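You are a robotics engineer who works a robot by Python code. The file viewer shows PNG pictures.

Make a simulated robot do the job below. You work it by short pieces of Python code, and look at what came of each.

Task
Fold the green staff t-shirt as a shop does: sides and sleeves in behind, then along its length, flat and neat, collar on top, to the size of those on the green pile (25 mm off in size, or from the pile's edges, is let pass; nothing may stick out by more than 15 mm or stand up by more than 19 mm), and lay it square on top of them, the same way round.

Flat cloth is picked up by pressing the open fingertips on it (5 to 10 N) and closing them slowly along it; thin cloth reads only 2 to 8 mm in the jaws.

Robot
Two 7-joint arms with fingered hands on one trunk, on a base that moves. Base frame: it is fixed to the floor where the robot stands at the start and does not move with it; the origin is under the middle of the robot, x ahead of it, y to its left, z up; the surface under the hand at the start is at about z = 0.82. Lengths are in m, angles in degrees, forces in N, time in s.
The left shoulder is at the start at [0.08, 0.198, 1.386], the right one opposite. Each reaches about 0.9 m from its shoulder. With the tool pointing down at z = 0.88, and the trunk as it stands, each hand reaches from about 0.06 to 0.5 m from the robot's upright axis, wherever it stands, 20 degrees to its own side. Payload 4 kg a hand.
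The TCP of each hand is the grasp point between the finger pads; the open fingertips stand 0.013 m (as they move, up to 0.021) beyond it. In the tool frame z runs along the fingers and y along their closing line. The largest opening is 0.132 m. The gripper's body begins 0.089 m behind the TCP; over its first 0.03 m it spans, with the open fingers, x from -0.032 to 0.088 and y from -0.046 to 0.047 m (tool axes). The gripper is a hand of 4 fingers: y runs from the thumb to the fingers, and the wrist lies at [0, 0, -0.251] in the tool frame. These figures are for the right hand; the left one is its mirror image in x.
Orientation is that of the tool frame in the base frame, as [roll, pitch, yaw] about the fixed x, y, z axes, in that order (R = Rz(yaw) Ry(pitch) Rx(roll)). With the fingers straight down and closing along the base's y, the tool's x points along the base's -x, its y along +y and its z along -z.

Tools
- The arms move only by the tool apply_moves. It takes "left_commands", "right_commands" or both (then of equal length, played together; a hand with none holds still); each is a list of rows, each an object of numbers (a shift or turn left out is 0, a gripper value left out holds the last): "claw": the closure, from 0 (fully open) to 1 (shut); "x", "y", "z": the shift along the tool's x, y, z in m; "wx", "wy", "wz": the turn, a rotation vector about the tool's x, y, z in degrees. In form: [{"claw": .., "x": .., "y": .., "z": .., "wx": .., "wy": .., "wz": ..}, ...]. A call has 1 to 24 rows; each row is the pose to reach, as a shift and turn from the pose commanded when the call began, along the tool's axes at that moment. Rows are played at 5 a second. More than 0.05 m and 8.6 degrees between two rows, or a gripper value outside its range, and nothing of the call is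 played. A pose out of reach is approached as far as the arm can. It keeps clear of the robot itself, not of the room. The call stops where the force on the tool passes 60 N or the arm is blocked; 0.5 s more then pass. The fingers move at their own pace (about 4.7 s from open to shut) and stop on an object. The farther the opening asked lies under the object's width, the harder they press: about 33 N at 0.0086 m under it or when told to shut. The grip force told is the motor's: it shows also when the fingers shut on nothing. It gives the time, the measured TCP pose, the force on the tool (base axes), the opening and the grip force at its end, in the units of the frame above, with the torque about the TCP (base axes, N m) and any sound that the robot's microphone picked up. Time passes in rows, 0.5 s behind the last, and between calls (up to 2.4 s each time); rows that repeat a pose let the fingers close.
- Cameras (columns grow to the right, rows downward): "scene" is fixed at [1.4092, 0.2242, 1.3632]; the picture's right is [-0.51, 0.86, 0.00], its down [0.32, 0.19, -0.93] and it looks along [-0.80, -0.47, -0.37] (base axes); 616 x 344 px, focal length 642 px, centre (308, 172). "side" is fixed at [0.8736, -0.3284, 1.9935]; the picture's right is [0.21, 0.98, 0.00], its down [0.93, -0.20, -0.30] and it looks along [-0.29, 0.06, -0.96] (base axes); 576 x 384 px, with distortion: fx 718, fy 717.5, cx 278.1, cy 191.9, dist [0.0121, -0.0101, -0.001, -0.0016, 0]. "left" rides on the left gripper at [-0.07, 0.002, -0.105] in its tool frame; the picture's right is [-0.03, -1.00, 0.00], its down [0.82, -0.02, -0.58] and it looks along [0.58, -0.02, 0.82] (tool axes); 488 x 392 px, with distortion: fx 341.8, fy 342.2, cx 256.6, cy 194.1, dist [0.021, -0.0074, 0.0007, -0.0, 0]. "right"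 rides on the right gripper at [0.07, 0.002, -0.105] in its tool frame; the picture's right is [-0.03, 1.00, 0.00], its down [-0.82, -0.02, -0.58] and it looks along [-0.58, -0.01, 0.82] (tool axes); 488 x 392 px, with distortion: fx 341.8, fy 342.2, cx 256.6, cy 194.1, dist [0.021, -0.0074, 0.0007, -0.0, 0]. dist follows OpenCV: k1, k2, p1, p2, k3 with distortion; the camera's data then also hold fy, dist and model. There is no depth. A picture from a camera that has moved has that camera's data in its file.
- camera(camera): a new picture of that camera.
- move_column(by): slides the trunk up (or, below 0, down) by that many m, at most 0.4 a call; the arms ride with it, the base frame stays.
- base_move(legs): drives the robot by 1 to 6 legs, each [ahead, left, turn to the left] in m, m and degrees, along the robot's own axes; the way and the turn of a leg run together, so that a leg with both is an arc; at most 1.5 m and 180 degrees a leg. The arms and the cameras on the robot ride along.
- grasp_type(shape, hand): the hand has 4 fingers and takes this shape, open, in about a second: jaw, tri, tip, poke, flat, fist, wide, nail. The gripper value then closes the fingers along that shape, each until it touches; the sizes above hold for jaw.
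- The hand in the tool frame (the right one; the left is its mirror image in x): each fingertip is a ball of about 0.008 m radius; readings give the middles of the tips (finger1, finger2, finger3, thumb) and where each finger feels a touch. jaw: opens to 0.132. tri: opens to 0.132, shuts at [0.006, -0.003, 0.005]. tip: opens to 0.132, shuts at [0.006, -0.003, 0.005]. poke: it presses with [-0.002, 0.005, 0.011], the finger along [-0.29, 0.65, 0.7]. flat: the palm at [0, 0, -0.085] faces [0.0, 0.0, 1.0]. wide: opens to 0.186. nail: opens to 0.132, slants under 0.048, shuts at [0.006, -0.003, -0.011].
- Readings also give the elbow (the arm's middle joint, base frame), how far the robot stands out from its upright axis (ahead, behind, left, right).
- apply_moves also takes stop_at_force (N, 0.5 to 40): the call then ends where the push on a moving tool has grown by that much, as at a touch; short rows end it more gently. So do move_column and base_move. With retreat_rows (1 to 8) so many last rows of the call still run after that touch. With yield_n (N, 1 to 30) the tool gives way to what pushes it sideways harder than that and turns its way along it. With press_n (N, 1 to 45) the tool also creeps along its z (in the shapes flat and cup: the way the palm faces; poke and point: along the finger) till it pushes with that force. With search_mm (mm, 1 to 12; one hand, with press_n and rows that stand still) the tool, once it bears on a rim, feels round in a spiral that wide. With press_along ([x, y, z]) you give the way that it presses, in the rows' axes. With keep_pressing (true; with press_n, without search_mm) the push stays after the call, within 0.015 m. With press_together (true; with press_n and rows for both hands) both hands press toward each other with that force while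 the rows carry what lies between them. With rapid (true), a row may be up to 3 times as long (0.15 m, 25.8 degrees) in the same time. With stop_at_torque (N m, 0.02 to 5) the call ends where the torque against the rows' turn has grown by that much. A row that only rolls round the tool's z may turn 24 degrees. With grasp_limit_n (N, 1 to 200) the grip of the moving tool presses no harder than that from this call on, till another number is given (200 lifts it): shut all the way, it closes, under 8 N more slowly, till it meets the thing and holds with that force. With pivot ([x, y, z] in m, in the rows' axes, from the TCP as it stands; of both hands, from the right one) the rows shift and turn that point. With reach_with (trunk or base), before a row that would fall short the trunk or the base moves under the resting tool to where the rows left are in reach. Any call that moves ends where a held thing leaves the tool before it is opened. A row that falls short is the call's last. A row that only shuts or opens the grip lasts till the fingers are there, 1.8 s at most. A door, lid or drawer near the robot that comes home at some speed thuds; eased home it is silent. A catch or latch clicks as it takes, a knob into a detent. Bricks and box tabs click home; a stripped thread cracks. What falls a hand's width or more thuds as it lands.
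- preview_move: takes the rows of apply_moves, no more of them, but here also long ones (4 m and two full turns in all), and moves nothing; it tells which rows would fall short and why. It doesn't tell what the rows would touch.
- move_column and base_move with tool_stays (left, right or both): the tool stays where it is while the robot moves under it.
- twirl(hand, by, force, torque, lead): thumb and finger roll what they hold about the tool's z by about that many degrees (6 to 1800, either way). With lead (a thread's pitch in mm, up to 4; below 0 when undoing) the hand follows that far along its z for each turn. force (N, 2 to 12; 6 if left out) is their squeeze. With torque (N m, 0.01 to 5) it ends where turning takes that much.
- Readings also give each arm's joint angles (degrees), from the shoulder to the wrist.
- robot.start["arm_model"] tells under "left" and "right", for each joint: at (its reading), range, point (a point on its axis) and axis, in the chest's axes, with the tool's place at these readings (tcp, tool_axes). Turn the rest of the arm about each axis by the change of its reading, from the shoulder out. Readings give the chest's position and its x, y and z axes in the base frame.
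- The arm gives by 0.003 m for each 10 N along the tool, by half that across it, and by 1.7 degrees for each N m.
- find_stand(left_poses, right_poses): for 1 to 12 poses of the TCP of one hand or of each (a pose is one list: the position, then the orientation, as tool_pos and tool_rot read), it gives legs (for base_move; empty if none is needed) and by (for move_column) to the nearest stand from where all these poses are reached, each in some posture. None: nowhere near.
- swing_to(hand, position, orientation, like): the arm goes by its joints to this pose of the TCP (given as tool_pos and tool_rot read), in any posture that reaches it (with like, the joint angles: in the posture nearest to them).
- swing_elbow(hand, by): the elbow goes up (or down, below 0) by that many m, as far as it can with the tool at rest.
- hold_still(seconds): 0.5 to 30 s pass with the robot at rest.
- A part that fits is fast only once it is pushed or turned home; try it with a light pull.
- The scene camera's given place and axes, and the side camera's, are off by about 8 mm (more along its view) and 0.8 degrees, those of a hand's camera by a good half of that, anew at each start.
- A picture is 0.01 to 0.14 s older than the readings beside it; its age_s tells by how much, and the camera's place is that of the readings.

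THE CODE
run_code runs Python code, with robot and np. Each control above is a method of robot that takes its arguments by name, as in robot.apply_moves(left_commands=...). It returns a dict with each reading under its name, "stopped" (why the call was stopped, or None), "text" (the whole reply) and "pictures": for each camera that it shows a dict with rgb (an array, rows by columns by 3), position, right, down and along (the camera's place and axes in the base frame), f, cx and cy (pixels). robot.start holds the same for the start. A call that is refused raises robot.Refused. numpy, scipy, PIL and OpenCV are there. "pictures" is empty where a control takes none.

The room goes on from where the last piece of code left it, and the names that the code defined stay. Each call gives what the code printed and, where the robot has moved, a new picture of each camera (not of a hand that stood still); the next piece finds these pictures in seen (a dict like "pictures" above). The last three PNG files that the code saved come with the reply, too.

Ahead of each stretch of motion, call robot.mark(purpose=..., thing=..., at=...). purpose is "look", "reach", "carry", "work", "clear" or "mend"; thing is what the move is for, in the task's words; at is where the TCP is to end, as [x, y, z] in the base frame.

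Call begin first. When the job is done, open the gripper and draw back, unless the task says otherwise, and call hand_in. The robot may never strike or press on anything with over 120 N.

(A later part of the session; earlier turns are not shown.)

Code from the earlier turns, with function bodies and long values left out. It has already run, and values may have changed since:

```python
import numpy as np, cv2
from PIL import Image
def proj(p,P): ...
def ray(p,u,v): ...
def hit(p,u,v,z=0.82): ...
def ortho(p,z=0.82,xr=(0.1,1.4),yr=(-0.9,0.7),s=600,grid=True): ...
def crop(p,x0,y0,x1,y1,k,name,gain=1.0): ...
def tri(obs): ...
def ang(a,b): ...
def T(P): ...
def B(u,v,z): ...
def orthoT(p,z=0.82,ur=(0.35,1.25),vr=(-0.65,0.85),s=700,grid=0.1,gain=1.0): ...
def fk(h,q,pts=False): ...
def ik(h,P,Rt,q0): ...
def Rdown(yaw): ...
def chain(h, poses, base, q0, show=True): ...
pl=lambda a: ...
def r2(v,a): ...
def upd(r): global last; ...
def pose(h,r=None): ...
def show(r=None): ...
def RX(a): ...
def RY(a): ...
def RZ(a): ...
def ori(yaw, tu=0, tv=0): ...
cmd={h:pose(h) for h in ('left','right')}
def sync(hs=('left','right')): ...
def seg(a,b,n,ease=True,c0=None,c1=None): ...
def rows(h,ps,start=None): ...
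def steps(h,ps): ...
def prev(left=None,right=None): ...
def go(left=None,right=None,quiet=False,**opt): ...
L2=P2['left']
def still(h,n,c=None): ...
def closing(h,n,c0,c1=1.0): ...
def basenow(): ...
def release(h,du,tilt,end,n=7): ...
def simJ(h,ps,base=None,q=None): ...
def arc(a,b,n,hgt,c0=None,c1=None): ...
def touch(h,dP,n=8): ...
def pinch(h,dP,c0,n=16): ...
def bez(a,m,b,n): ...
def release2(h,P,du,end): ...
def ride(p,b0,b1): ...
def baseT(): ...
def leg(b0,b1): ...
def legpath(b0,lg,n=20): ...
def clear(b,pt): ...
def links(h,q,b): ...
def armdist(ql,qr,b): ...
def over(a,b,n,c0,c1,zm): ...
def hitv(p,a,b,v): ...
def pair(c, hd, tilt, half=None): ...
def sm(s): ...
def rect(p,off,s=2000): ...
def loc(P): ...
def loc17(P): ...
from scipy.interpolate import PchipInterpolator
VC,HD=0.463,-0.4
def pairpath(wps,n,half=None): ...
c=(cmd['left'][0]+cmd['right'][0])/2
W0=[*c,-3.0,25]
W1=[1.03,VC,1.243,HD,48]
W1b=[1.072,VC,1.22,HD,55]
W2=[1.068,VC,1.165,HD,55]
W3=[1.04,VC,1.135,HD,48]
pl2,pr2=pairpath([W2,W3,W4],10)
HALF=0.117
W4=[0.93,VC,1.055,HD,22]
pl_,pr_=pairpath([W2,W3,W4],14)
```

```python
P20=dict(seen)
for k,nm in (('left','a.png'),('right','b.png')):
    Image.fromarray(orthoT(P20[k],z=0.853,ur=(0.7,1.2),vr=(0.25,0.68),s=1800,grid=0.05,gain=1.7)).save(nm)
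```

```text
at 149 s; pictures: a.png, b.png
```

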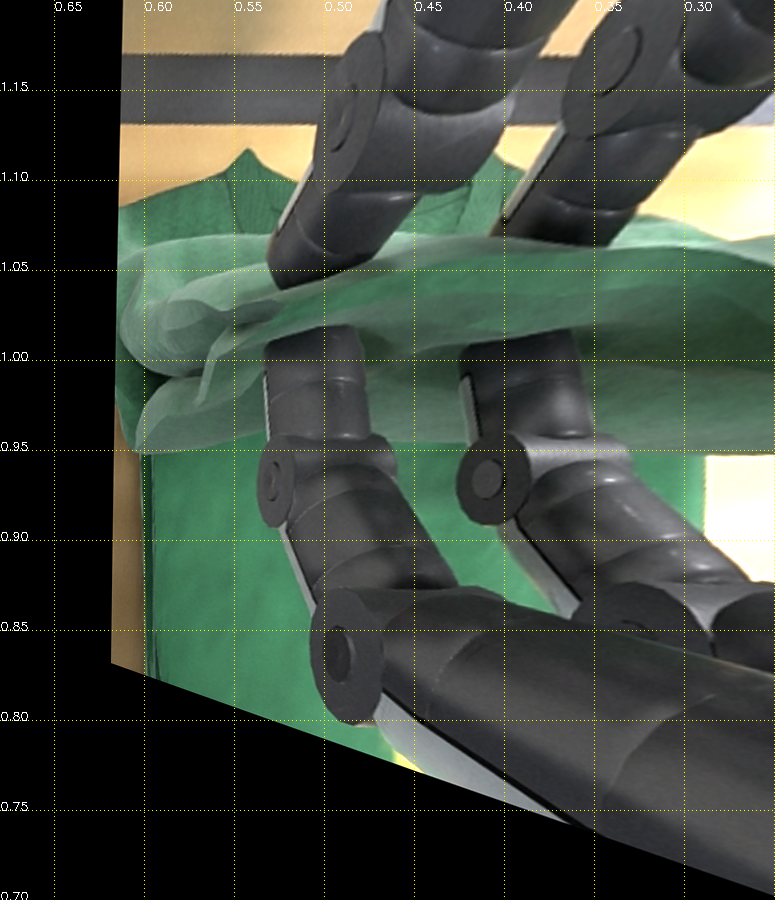

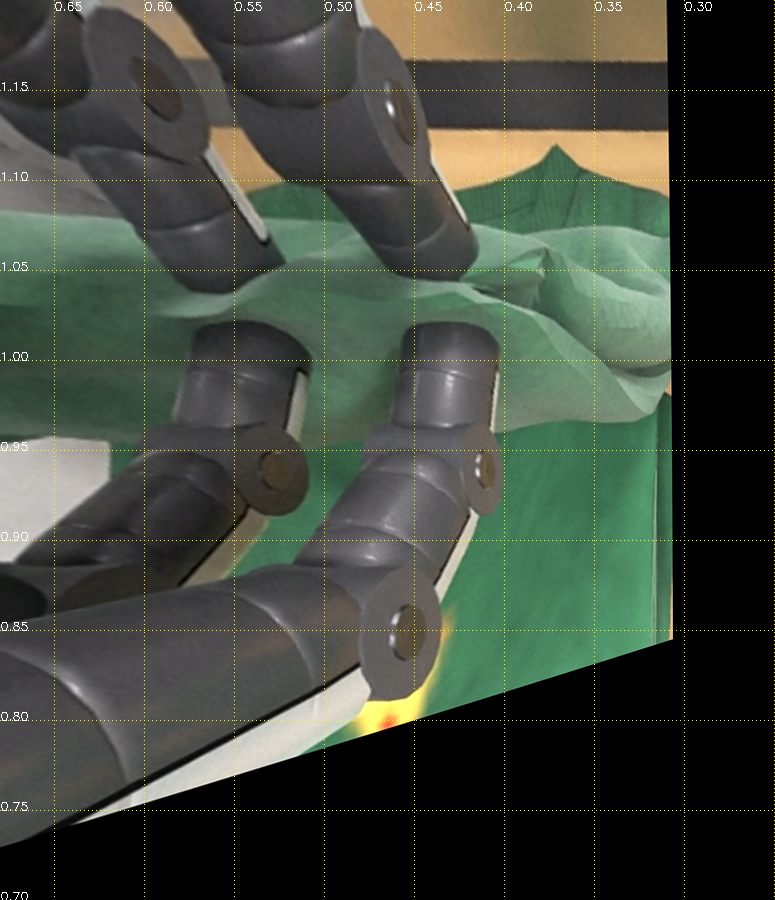

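```python
VC=0.458
W5=[0.735,VC,0.925,HD,20]
pl_,pr_=pairpath([W4,W5],16)
print(np.round(simJ('left',pl_)[-1]),np.round(simJ('right',pr_)[-1]))
r=go(pl_,pr_)
```

```text
[ -9. -19.  58.  58. 148.  94. -17.   0.] [-15.  -1.  26.  80. 143. 103. -20.   0.]
t 153.0 stopped None
base [0.175 0.454] -2.8 chest z 1.4202
left [0.7355, 0.5746, 0.9247] z [ 0.344 -0.    -0.939] x [-0.01  -1.    -0.003] F [3.442 0.267 0.9  ] w 0.0141 g 32.7 q [-8.6, -18.5, 57.6, 59.3, 148.0, 93.9, -17.5]
right [0.7339, 0.3414, 0.9251] z [ 0.347 -0.    -0.938] x [-0.006 -1.    -0.002] F [ 2.676 -1.169  0.2  ] w 0.0125 g 33.1 q [-14.9, -1.0, 26.3, 80.1, 143.5, 103.1, -19.9]
at 154 s; pictures: scene, right, left, side
```

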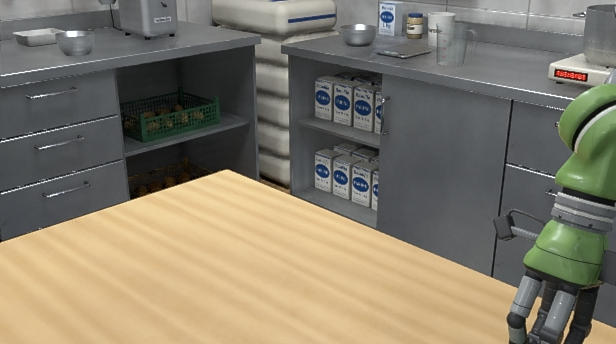

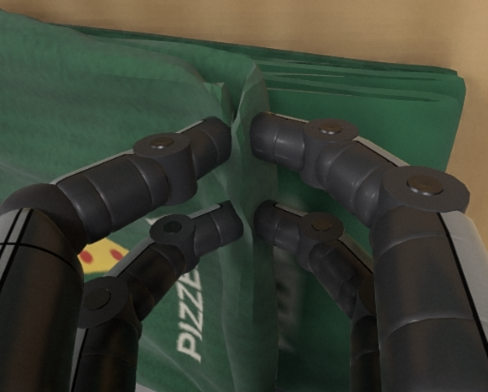

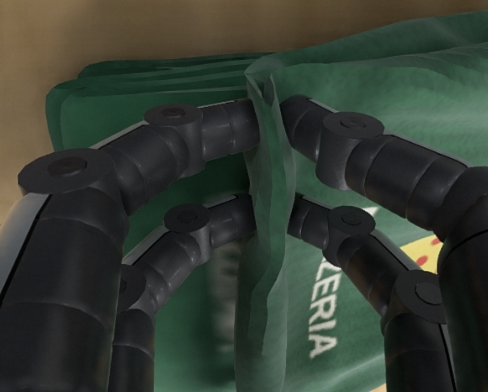

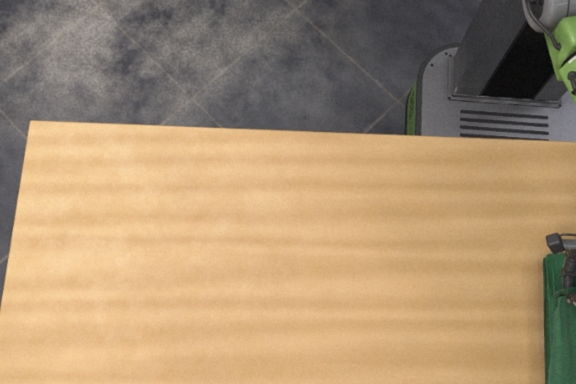

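```python
P21=dict(seen)
for k,nm in (('left','a.png'),('right','b.png')):
    Image.fromarray(orthoT(P21[k],z=0.868,ur=(0.6,1.0),vr=(0.27,0.65),s=2200,grid=0.025,gain=1.9)).save(nm)
crop(P21['side'],500,220,576,384,6,'c.png',1.6)
print('E of print',T(tri([(P21['left'],331,249),(P21['right'],199,247)])))
```

```text
E of print [0.815 0.458 0.862]
at 154 s; pictures: a.png, b.png, c.png
```

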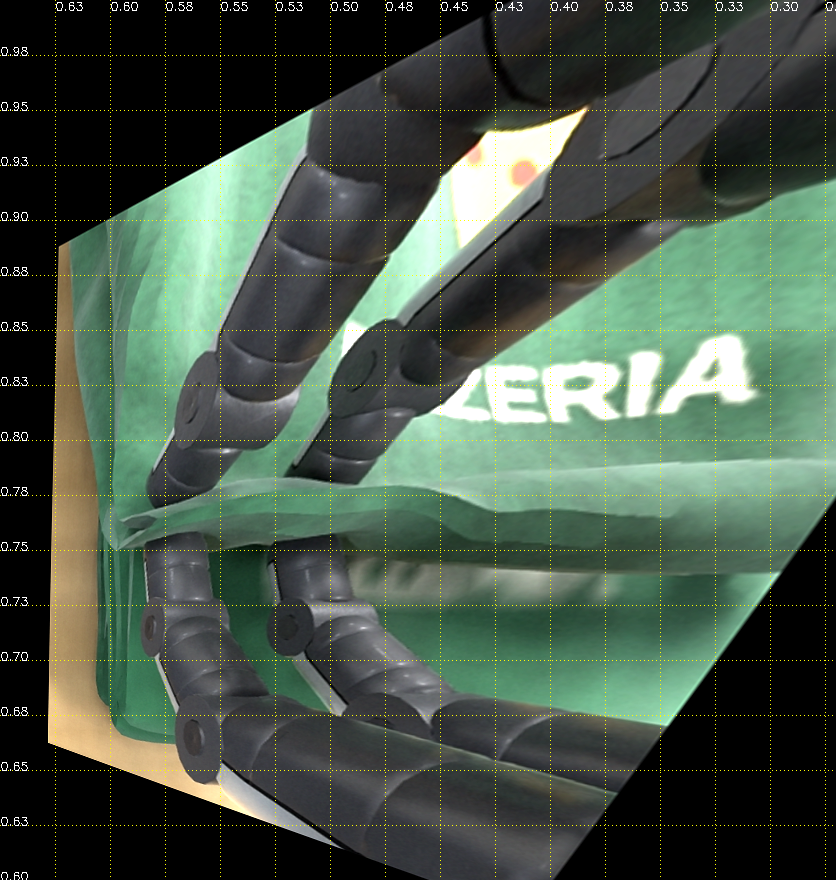

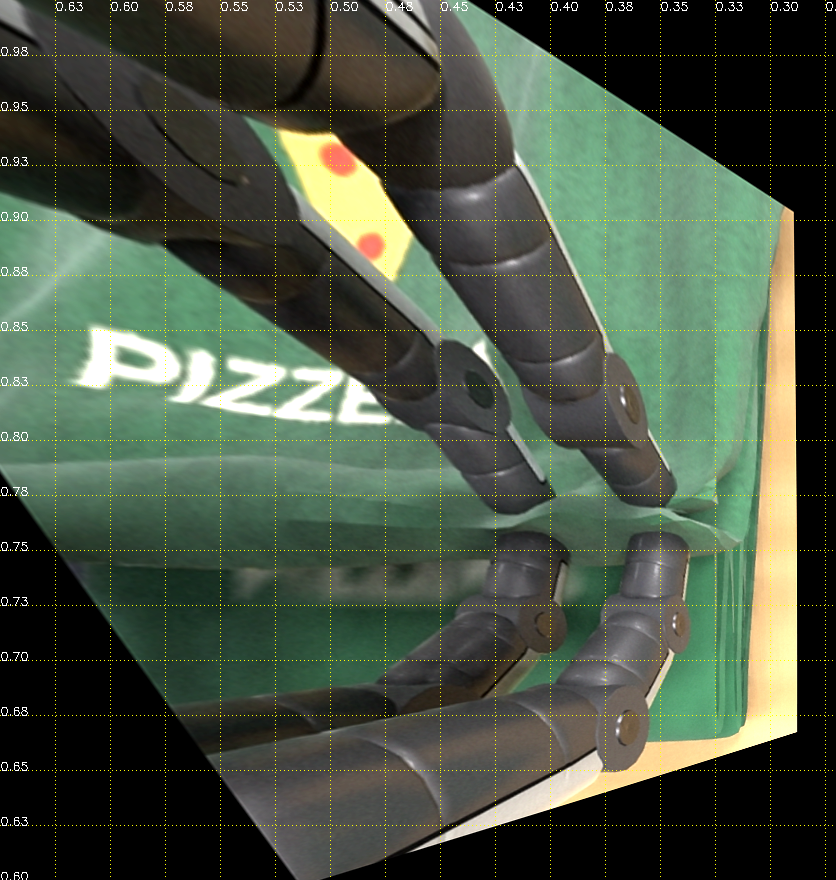

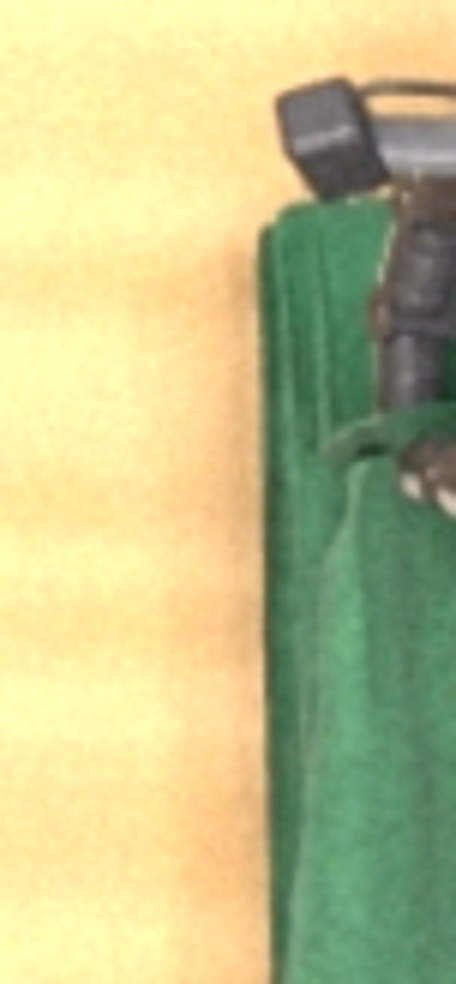

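```python
W6=[0.672,0.459,0.890,HD,30]
pl_,pr_=pairpath([W5,[0.70,0.4585,0.902,HD,26],W6],10)
print(np.round(simJ('left',pl_)[-1]),np.round(simJ('right',pr_)[-1]))
r=go(pl_,pr_)
```

```text
[-12. -36.  53.  75. 151.  74.  -4.   0.] [-19. -17.  22.  94. 147.  83.  -6.   0.]
left synced, off 0.0051 0.6
right synced, off 0.0078 1.2
t 156.1 stopped None
base [0.175 0.454] -2.8 chest z 1.4203
left [0.675, 0.5757, 0.8946] z [ 0.509 -0.002 -0.861] x [-0.004 -1.     0.   ] F [6.785 0.922 6.6  ] w 0.0141 g 33.4 q [-12.1, -36.1, 52.5, 76.2, 151.0, 74.2, -4.4]
right [0.6745, 0.3429, 0.897] z [ 0.518 -0.    -0.855] x [-0.006 -1.    -0.003] F [ 7.396  0.15  11.3  ] w 0.0125 g 33.0 q [-19.1, -17.1, 22.0, 94.9, 147.2, 82.8, -6.0]
at 156 s; pictures: scene, right, left, side
```

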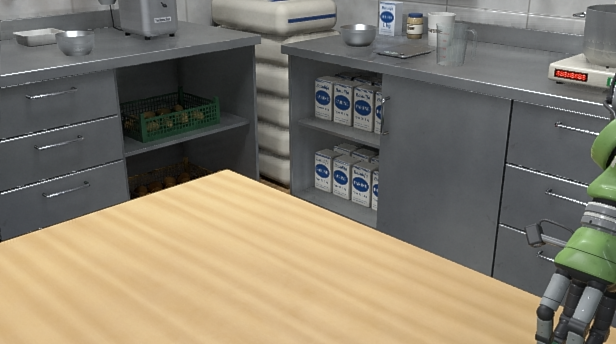

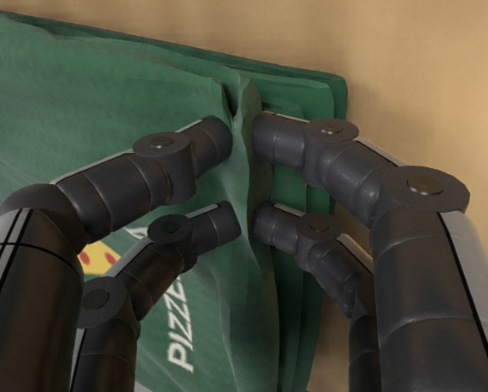

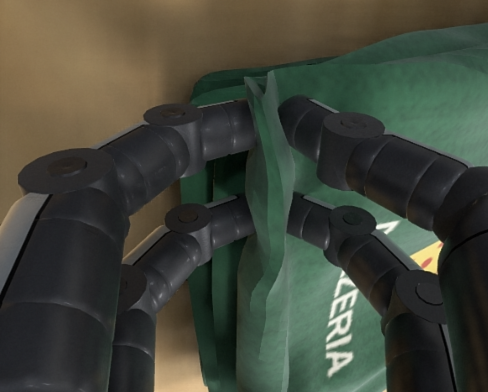

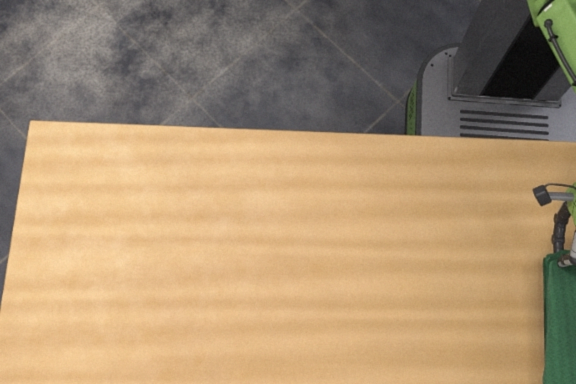

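```python
P22=dict(seen)
for k,nm in (('left','a.png'),('right','b.png')):
    Image.fromarray(orthoT(P22[k],z=0.885,ur=(0.6,0.9),vr=(0.27,0.65),s=2400,grid=0.025,gain=1.9)).save(nm)
crop(P22['side'],500,220,576,384,6,'c.png',1.6)
```

```text
at 156 s; pictures: a.png, b.png, c.png
```

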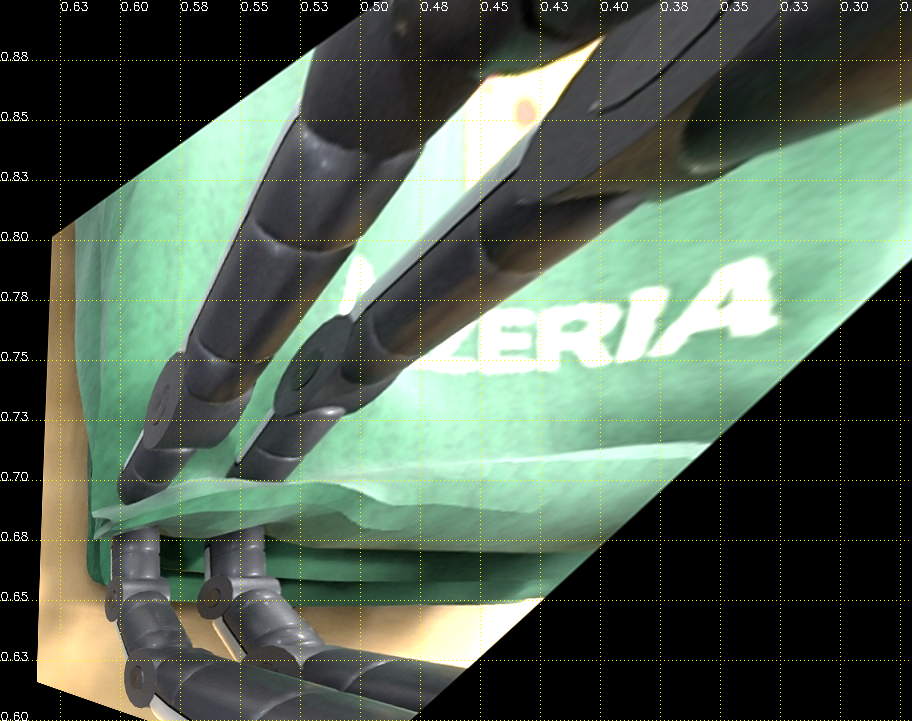

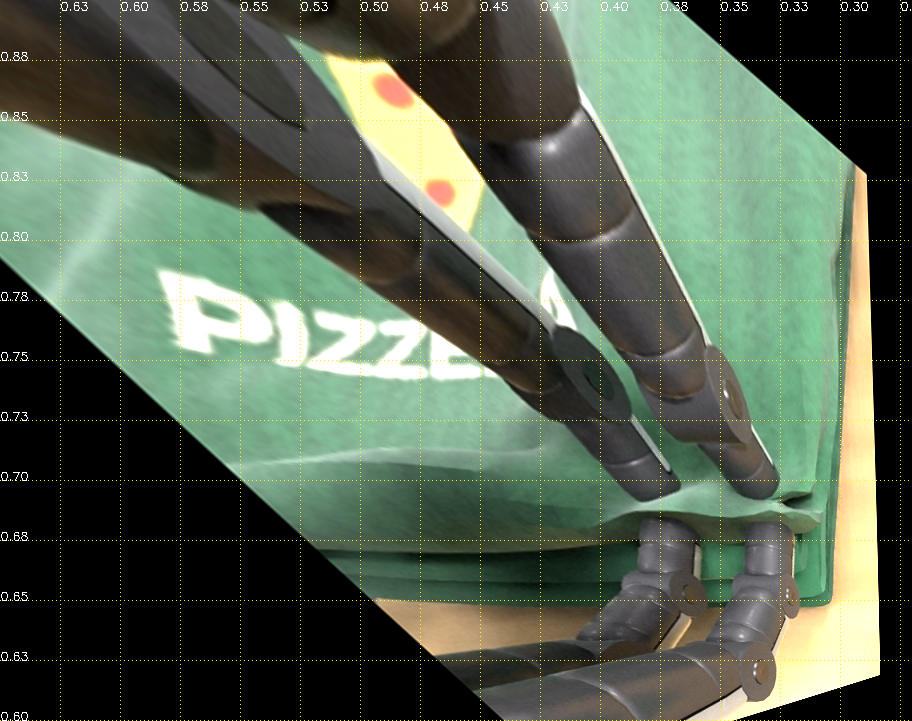

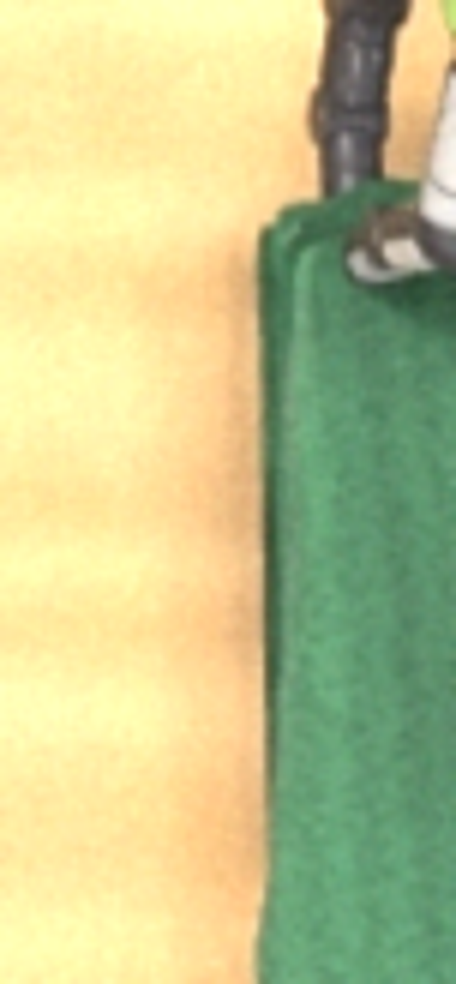

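```python
def letgo(h,end,n=14):
    P,R=cmd[h];a=(P+[0,0,0.002],R);b=(P+[-0.004,0,0.009],R);c=(P+[-0.018,0,0.035],R);d=(P+[-0.02,0,0.06],R)
    return seg(cmd[h],a,2,False,1.0,0.88)+seg(a,b,4,False,0.88,0.72)+seg(b,c,3,False,0.72,0.6)+seg(c,d,1,False,0.6,0.56)+seg(d,end,n,True,0.56,0.0)
pl_=letgo('left',(np.array([0.70,0.61,1.06]),ori(360)));pr_=letgo('right',(np.array([0.70,0.305,1.06]),ori(180)))
ol,orr=simJ('left',pl_),simJ('right',pr_);print(ol[:,1].min(),orr[:,1].min(),ol[:,7].max(),orr[:,7].max(),steps('left',pl_),steps('right',pr_))
print(np.round(ol[8::3]))
```

```text
-43.89185142606544 -22.306581723204403 0.0023103151055180763 0.0038014655951333744 (np.float64(0.025079872407968818), np.float64(8.378685178130816)) (np.float64(0.025079872407968926), np.float64(8.338138930762748))
[[-13. -42.  57.  82. 149.  80.  -6.   0.]
 [-14. -42.  62.  83. 143.  92.  -2.   0.]
 [-13. -35.  67.  76. 134. 108.   9.   0.]
 [-10. -25.  72.  65. 126. 126.  19.   0.]
 [ -6. -15.  75.  54. 121. 141.  27.   0.]
 [ -3.  -9.  76.  47. 118. 150.  33.   0.]]
at 156 s; pictures: none, as the robot has not moved
```

```python
def letgo(h,end,n=14):
    P,R=cmd[h];R0=ori(270+HD,30);a=(P+[0,0,0.002],R);b=(P+[-0.004,0,0.009],R0);c=(P+[-0.017,0,0.033],ori(270,22));d=(P+[-0.015,0,0.055],ori(270,18))
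    return seg(cmd[h],a,2,False,1.0,0.88)+seg(a,b,4,False,0.88,0.72)+seg(b,c,3,False,0.72,0.6)+seg(c,d,1,False,0.6,0.56)+seg(d,end,n,True,0.56,0.0)
pl_=letgo('left',(np.array([0.70,0.61,1.06]),ori(360)));pr_=letgo('right',(np.array([0.70,0.305,1.06]),ori(180)))
print(simJ('left',pl_)[:,1].min(),steps('left',pl_),steps('right',pr_))
robot.mark(purpose='clear',thing='green staff t-shirt',at=B(0.70,0.61,1.06).tolist())
r=go(pl_,pr_)
```

```text
-37.09870003269481 (np.float64(0.02209072203437454), np.float64(8.127606877799472)) (np.float64(0.02209072203437454), np.float64(8.127606877799474))
left synced, off 0.0047 0.7
right synced, off 0.0073 1.2
t 161.3 stopped None
base [0.175 0.454] -2.8 chest z 1.4225
left [0.6994, 0.6104, 1.0554] z [-0.012  0.    -1.   ] x [ 1.    -0.003 -0.012] F [ 1.171 -0.937 -1.3  ] w 0.132 g 0.0 q [-2.6, -9.3, 74.3, 48.7, 116.8, 151.7, 31.8]
right [0.6999, 0.3045, 1.0527] z [-0.021 -0.005 -1.   ] x [-1.     0.001  0.021] F [ 0.665 -1.378 -2.2  ] w 0.1304 g 0.1 q [-9.0, 2.2, 56.3, 58.8, 104.3, 165.2, 20.9]
at 161 s; pictures: scene, right, left, side
```

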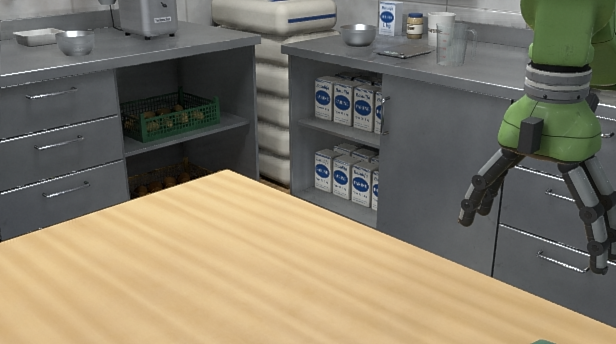

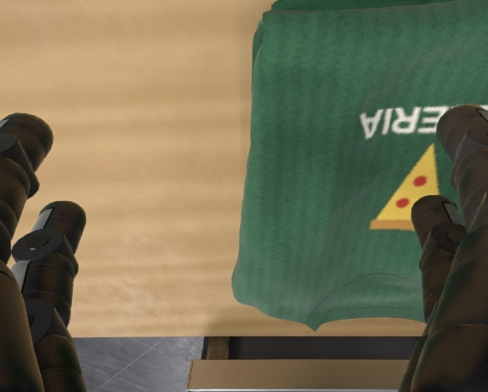

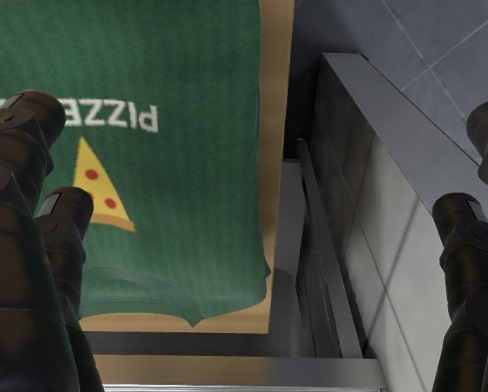

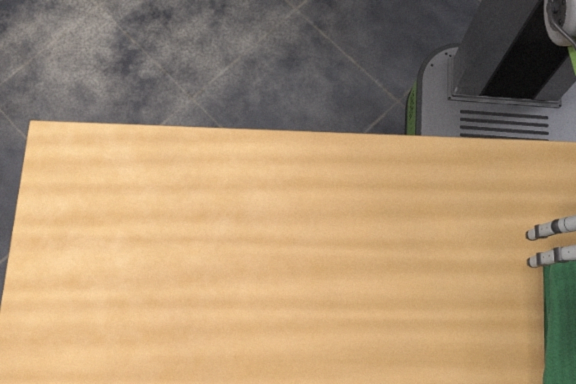

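```python
P23=dict(seen)
for k,nm in (('left','a.png'),('right','b.png')):
    Image.fromarray(orthoT(P23[k],z=0.885,ur=(0.62,1.1),vr=(0.25,0.68),s=2000,grid=0.025,gain=1.5)).save(nm)
Lc,Rc=P23['left'],P23['right']
for n,(a,b_) in dict(tip=((81,138),(434,143)),dot1=((92,175),(420,181)),dot2=((110,202),(403,203))).items(): print(n,T(tri([(Lc,*a),(Rc,*b_)])))
im=np.concatenate([Rc['rgb'][:,200:],Lc['rgb'][:,:320]],1);Image.fromarray(np.clip(im*1.4,0,255).astype(np.uint8)).resize((im.shape[1]*2,im.shape[0]*2),Image.BICUBIC).save('c.png')
```

```text
tip [0.767 0.456 0.884]
dot1 [0.807 0.455 0.882]
dot2 [0.85  0.455 0.861]
at 161 s; pictures: a.png, b.png, c.png
```

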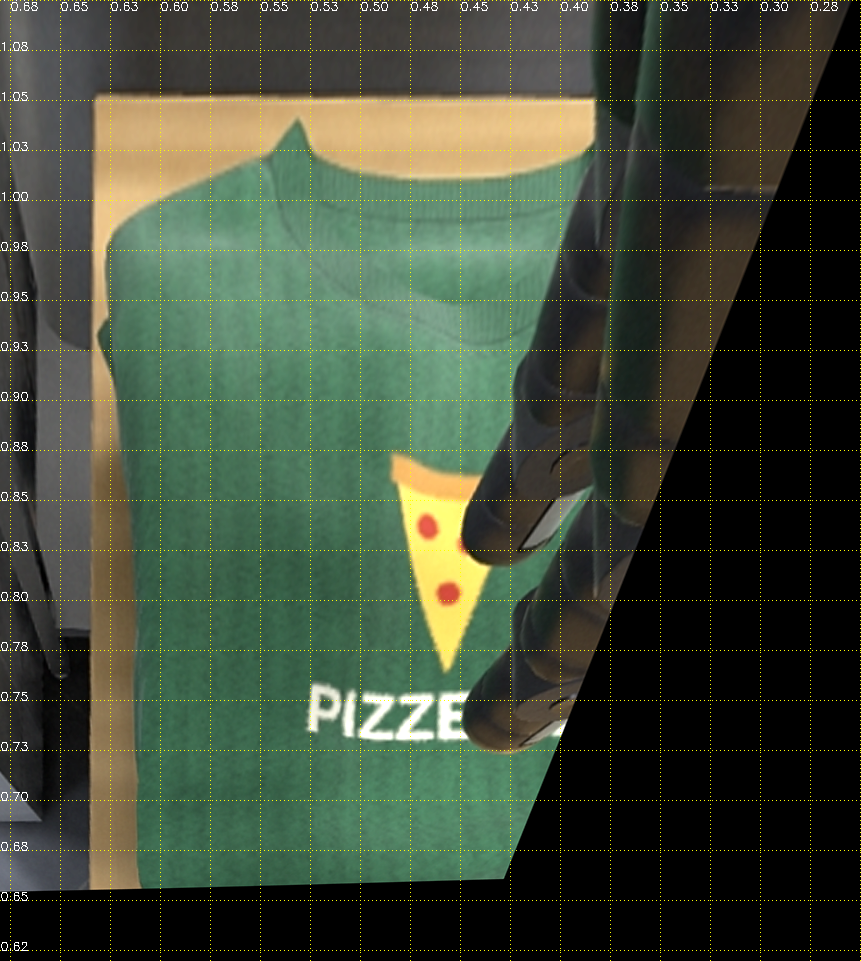

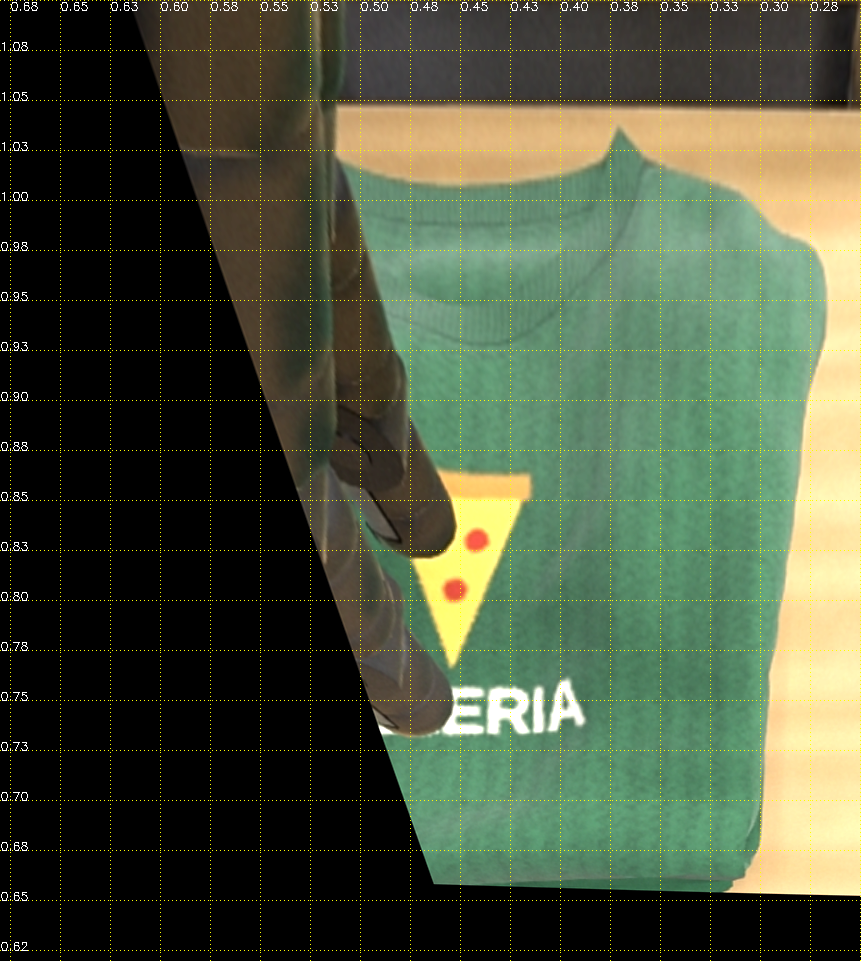

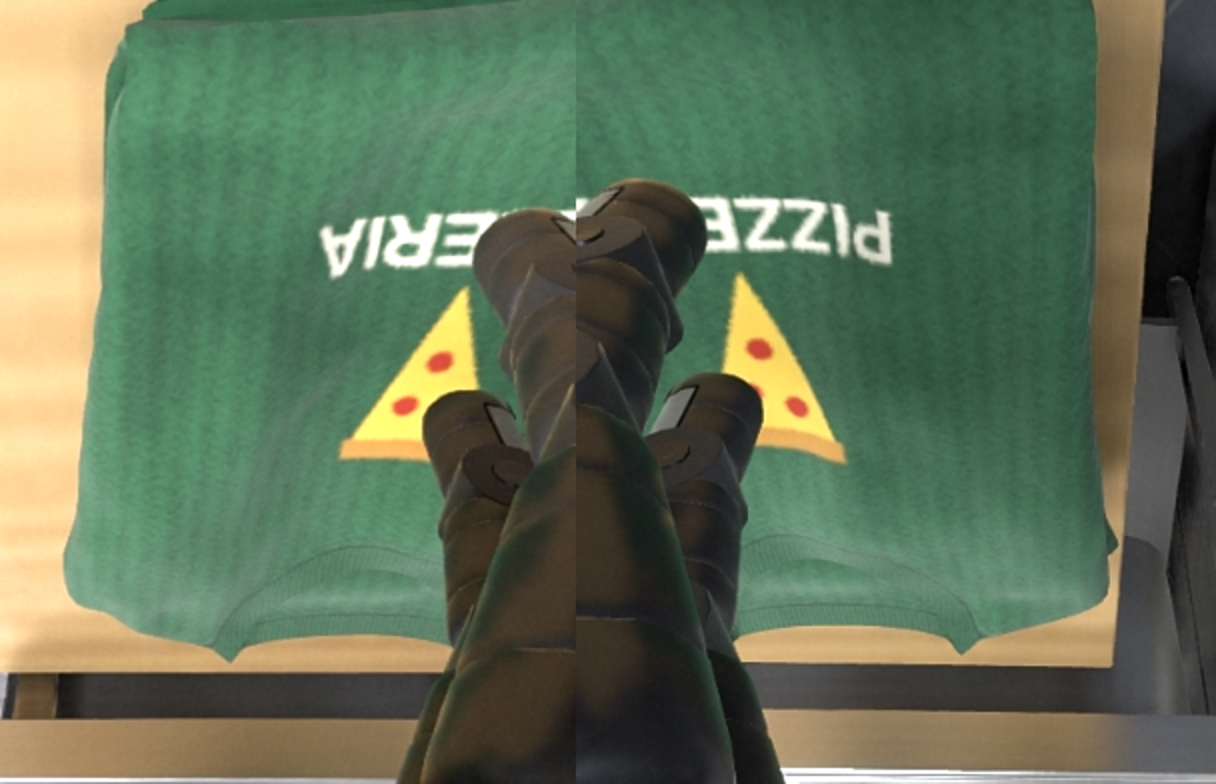

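```python
Lc=P23['left']
crop(Lc,250,0,488,392,3,'a.png',2.0)
o=T(Lc['position']);print(o)
for n,(a,b_) in dict(top_near_in=(323,53),top_near_out=(362,53),top_in2=(430,195),top_out2=(487,165),foot=(310,150)).items():
    d=T(ray(Lc,a,b_));print(n,[np.round(o+d*(z-o[2])/d[2],3).tolist() for z in (0,0.8,0.9,1.0)])
print('P2',[np.round(T(hit(L2,a,b_,z)),3).tolist() for a,b_ in ((296,50),(303,0)) for z in (0,0.8,0.9,1.0)])
```

```text
[0.631 0.609 1.162]
top_near_in [[0.879, 0.826, 0.0], [0.708, 0.676, 0.8], [0.687, 0.658, 0.9], [0.666, 0.639, 1.0]]
top_near_out [[0.877, 0.951, 0.0], [0.708, 0.715, 0.8], [0.686, 0.686, 0.9], [0.665, 0.656, 1.0]]
top_in2 [[1.421, 1.34, 0.0], [0.877, 0.836, 0.8], [0.809, 0.773, 0.9], [0.741, 0.711, 1.0]]
top_out2 [[1.275, 1.514, 0.0], [0.832, 0.891, 0.8], [0.776, 0.813, 0.9], [0.721, 0.735, 1.0]]
foot [[1.226, 0.824, 0.0], [0.816, 0.676, 0.8], [0.765, 0.657, 0.9], [0.714, 0.639, 1.0]]
P2 [[0.998, 1.633, 0.0], [0.857, 0.699, 0.8], [0.839, 0.583, 0.9], [0.822, 0.466, 1.0], [1.055, 2.034, 0.0], [0.877, 0.844, 0.8], [0.855, 0.695, 0.9], [0.833, 0.547, 1.0]]
at 161 s; pictures: a.png
```

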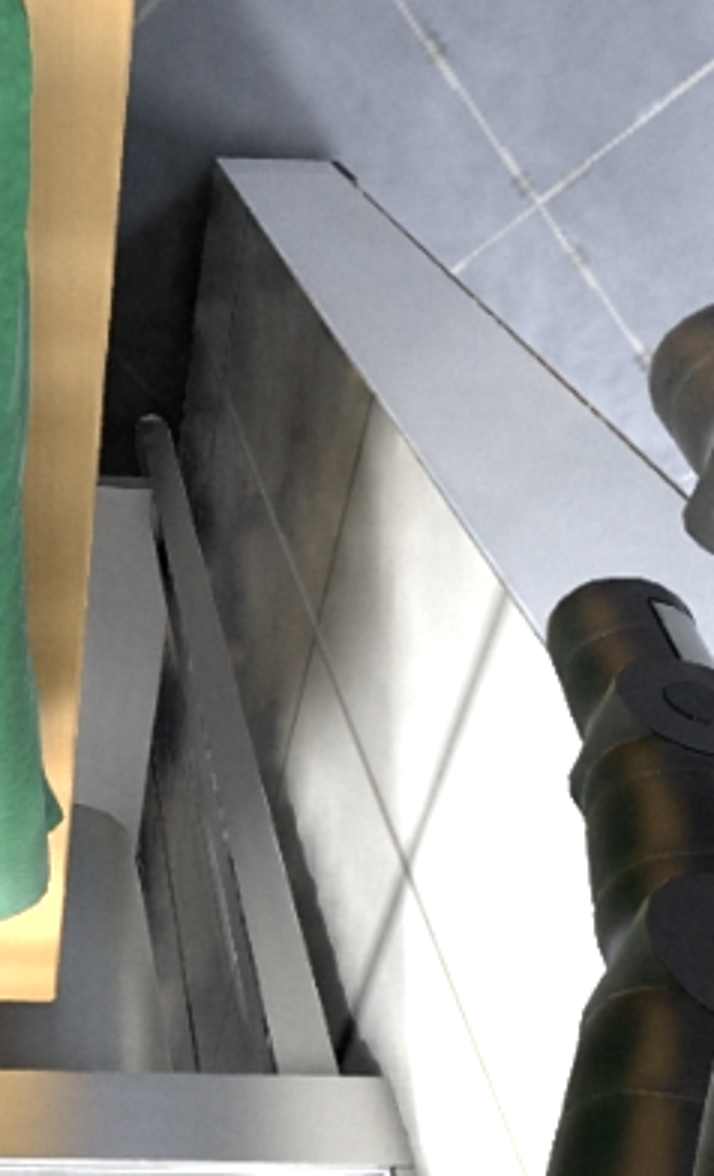

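```python
sync()
def oriH(h,tilt,hd=0): return RZ(hd)@ori(360 if h=='left' else 180,tilt)
Hl=(np.array([0.996,0.555,1.17]),oriH('left',30));Hr=(np.array([0.996,0.357,1.17]),oriH('right',30))
pl_=seg(cmd['left'],Hl,14,True,0.1,0.64);pr_=seg(cmd['right'],Hr,14,True,0.1,0.64)
print(np.round(simJ('left',pl_)[-1]),np.round(simJ('right',pr_)[-1]))
t=robot.preview_move(left_commands=rows('left',pl_),right_commands=rows('right',pr_))['text'];print(t)
if t.startswith('every row'):
    robot.mark(purpose='mend',thing='green staff t-shirt, shoulders',at=B(0.996,0.555,0.905).tolist())
    r=go(pl_,pr_)
    r=upd(robot.move_column(by=-0.235));sync();show()
```

```text
[ -6.  55.  21.  33. 147.  95.  70.   0.] [-12.  68.   2.  36. 148.  91.  72.   0.]
every row is in reach
left fingertips at the last pose, as now bent (base frame): [[1.072, 0.22, 1.157], [1.102, 0.213, 1.175], [1.139, 0.356, 1.175], [1.109, 0.363, 1.156]]
right fingertips at the last pose, as now bent (base frame): [[1.06, 0.172, 1.157], [1.09, 0.165, 1.175], [1.053, 0.021, 1.174], [1.022, 0.029, 1.156]]
t 165.2 stopped None
base [0.175 0.454] -2.8 chest z 1.4197
left [0.9966, 0.5547, 1.1702] z [ 0.503  0.002 -0.864] x [0.864 0.001 0.503] F [ 0.543 -1.306 -0.4  ] w 0.0477 g 0.0 q [-6.5, 54.0, 21.8, 35.2, 145.8, 97.0, 69.1]
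right [0.9964, 0.3569, 1.1688] z [ 0.5   -0.    -0.866] x [-0.866  0.001 -0.5  ] F [ 1.708 -1.419 -0.7  ] w 0.0474 g 0.0 q [-12.0, 64.3, 9.0, 34.0, 147.5, 92.5, 71.6]
t 168.7 stopped None
base [0.175 0.454] -2.8 chest z 1.1876
left [0.9956, 0.5549, 0.9363] z [ 0.505  0.002 -0.863] x [0.863 0.001 0.505] F [ 1.262 -0.088  1.5  ] w 0.0477 g 0.0 q [-6.5, 54.1, 20.9, 36.0, 145.8, 97.0, 69.1]
right [0.9954, 0.3571, 0.9356] z [ 0.5   -0.    -0.866] x [-0.866  0.001 -0.5  ] F [ 3.008 -0.051  0.2  ] w 0.0474 g 0.1 q [-12.0, 64.6, 8.2, 34.5, 147.6, 92.4, 71.7]
at 169 s; pictures: scene, right, left, side
```

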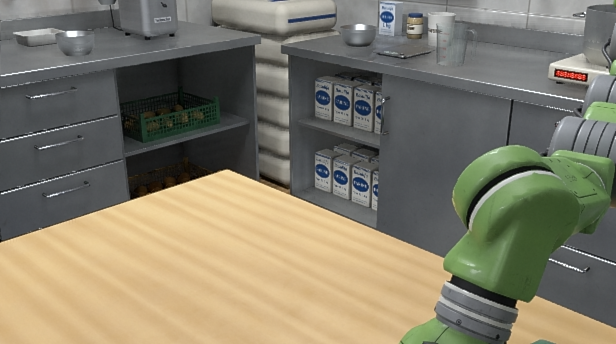

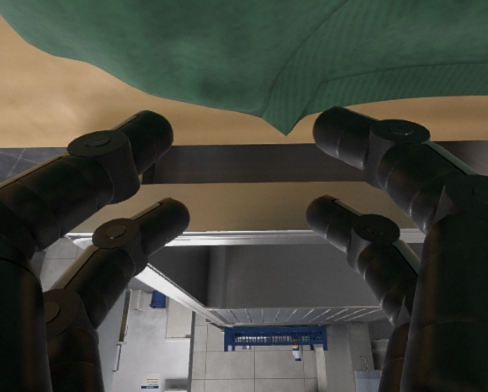

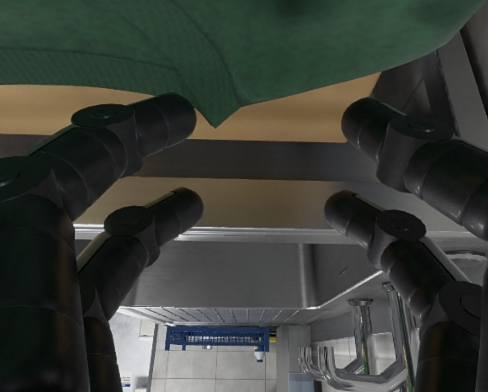

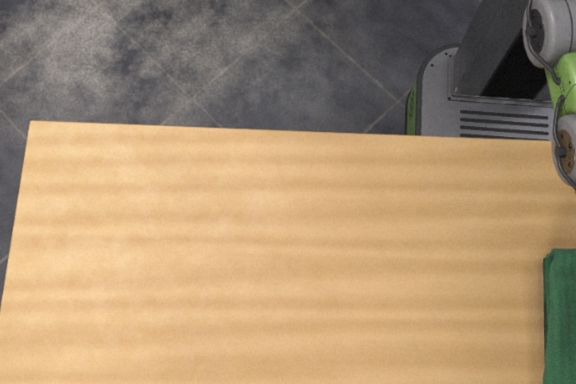

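```python
P24=dict(seen)
print('L tip',T(tri([(P24['left'],216,127),(P23['left'],193,327)])),'R tip',T(tri([(P24['right'],286,135),(P23['right'],315,330)])))
print('L neck',T(tri([(P24['left'],241,106),(P23['left'],202,319)])),'R neck',T(tri([(P24['right'],261,116),(P23['right'],306,324)])))
for z in (0.875,0.885):
    print(z,[T(hit(P24['left'],a,b_,z)) for a,b_ in ((300,93),(380,72))],[T(hit(P24['right'],a,b_,z)) for a,b_ in ((200,104),(140,88))])
```

```text
L tip [1.018 0.536 0.899] R tip [1.047 0.373 0.877]
L neck [1.002 0.548 0.898] R neck [1.021 0.359 0.885]
0.875 [array([1.018, 0.576, 0.875]), array([1.003, 0.611, 0.875])] [array([1.022, 0.327, 0.875]), array([1.01 , 0.3  , 0.875])]
0.885 [array([1.007, 0.574, 0.885]), array([0.993, 0.606, 0.885])] [array([1.01 , 0.33 , 0.885]), array([0.999, 0.305, 0.885])]
at 169 s; pictures: none, as the robot has not moved
```

```python
r=go(touch('left',np.array([-0.012,0,-0.02]),12),touch('right',np.array([-0.009,0,-0.02]),12),press_n=7)
```

```text
left synced, off 0.0152 0.1
right synced, off 0.0152 0.3
t 171.6 stopped None
base [0.175 0.454] -2.8 chest z 1.1877
left [0.9912, 0.5548, 0.9031] z [ 0.505  0.    -0.863] x [0.863 0.001 0.505] F [-4.217 -0.467  5.2  ] w 0.0464 g 0.1 q [-6.5, 51.8, 18.9, 37.0, 147.5, 92.9, 71.1]
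right [0.9956, 0.3572, 0.9035] z [ 0.503  0.003 -0.864] x [-0.864  0.001 -0.503] F [-0.472 -1.774  6.2  ] w 0.045 g 0.0 q [-11.9, 64.7, 4.7, 33.1, 150.1, 86.3, 74.4]
at 172 s; pictures: scene, right, left, side
```

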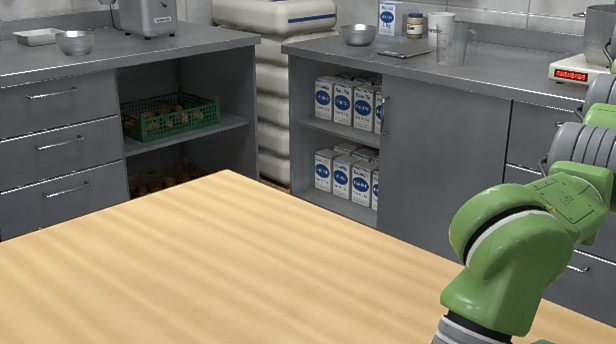

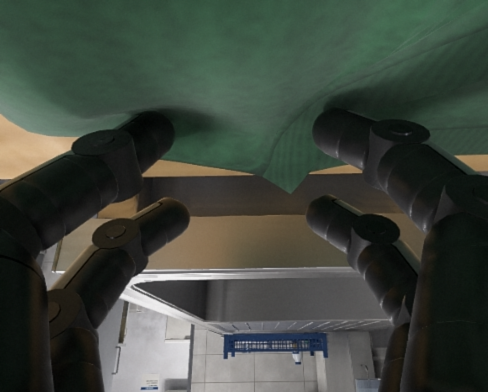

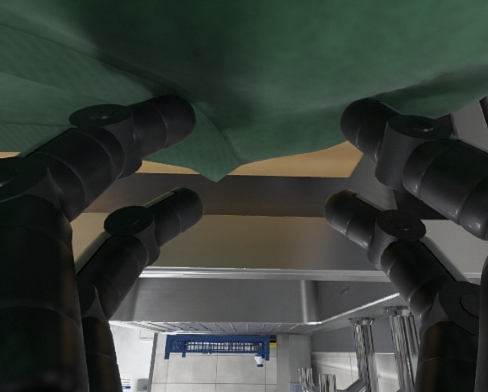

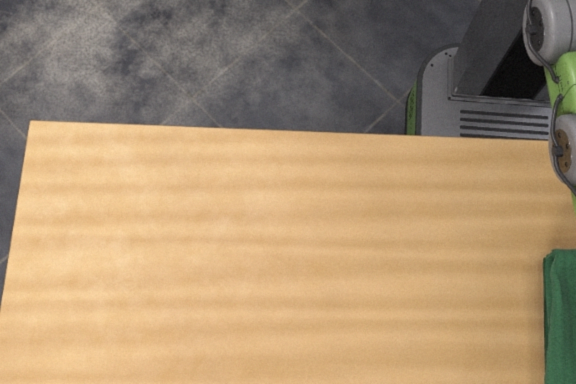

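```python
f=lambda h: still(h,3)+closing(h,9,0.65)+still(h,2,1.0)
r=go(f('left'),f('right'),press_n=7)
print(r['left_fingertips'],r['right_fingertips'])
```

```text
left synced, off 0.0053 0.3
right synced, off 0.0044 0.3
t 176.9 stopped None
base [0.175 0.454] -2.8 chest z 1.1877
left [0.9955, 0.5557, 0.9001] z [ 0.508  0.003 -0.862] x [ 0.862 -0.001  0.508] F [-0.79   1.862  9.1  ] w 0.0126 g 33.0 q [-6.4, 53.3, 17.3, 35.9, 148.1, 91.1, 71.9]
right [0.9986, 0.3571, 0.9003] z [ 0.503 -0.002 -0.864] x [-0.864  0.001 -0.503] F [-0.609  0.359  6.1  ] w 0.0141 g 33.3 q [-11.9, 66.5, 3.0, 31.3, 150.5, 84.2, 75.5]
[[-0.0177, 0.0064, 0.0008], [0.0175, 0.0036, -0.0003], [0.0182, -0.0048, 0.001], [-0.0172, -0.0073, 0.0022]] [[0.0183, 0.0052, 0.0009], [-0.0171, 0.0045, -0.0003], [-0.0182, -0.0043, 0.0011], [0.0173, -0.0099, 0.0015]]
at 177 s; pictures: scene, right, left, side
```

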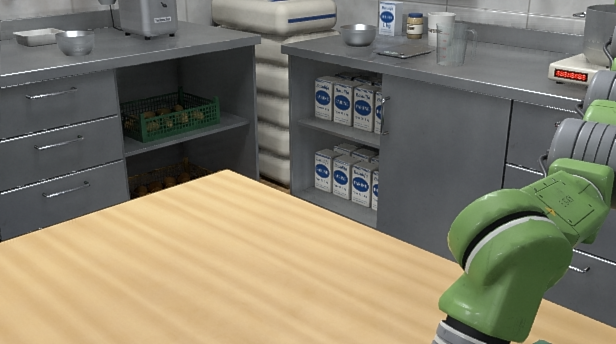

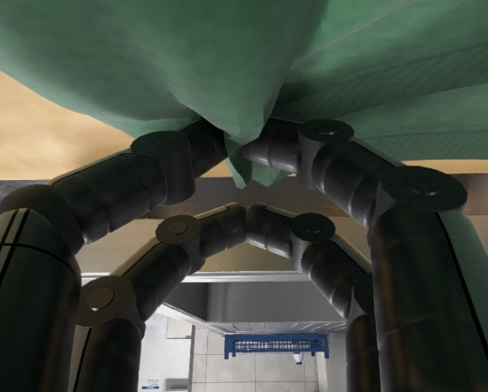

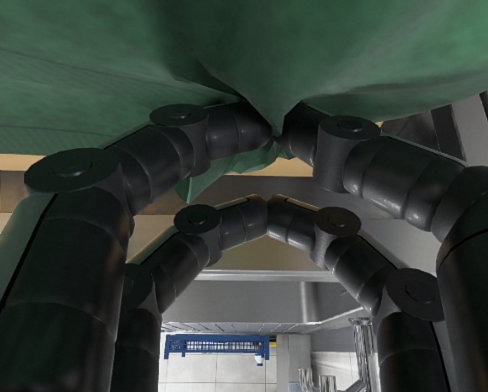

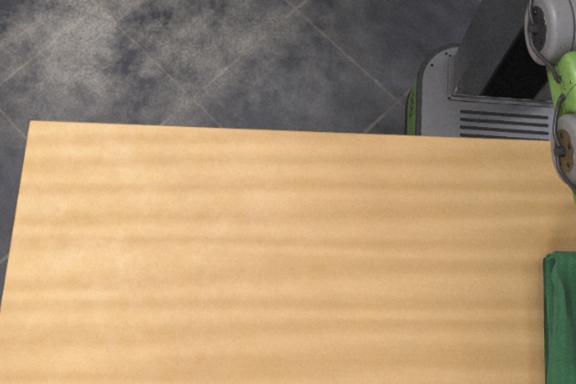

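```python
sync()
Al=(np.array([0.94,0.548,0.99]),oriH('left',30));Ar=(np.array([0.94,0.364,0.99]),oriH('right',30))
robot.mark(purpose='mend',thing='green staff t-shirt, unfold and lay on the table',at=B(0.9,0.55,1.55).tolist())
pl_=seg(cmd['left'],Al,8);pr_=seg(cmd['right'],Ar,8)
print(np.round(simJ('left',pl_)[-1]),np.round(simJ('right',pr_)[-1]))
r=go(pl_,pr_)
```

```text
[ -8.  42.  37.  45. 136. 116.  60.   0.] [-13.  50.  25.  47. 137. 114.  61.   0.]
left synced, off 0.0063 0.5
right synced, off 0.007 0.5
t 179.7 stopped None
base [0.175 0.454] -2.8 chest z 1.1876
left [0.9409, 0.5472, 0.9838] z [ 0.492 -0.    -0.87 ] x [0.87  0.002 0.492] F [ 0.562 -0.578  0.4  ] w 0.012 g 32.8 q [-8.0, 41.5, 36.9, 45.8, 135.8, 116.6, 59.9]
right [0.9416, 0.3641, 0.9832] z [ 0.497  0.006 -0.868] x [-0.868  0.005 -0.497] F [ 2.314 -1.366 -0.4  ] w 0.0122 g 33.0 q [-13.4, 49.3, 25.0, 48.9, 137.0, 114.6, 61.4]
at 180 s; pictures: scene, right, left, side
```

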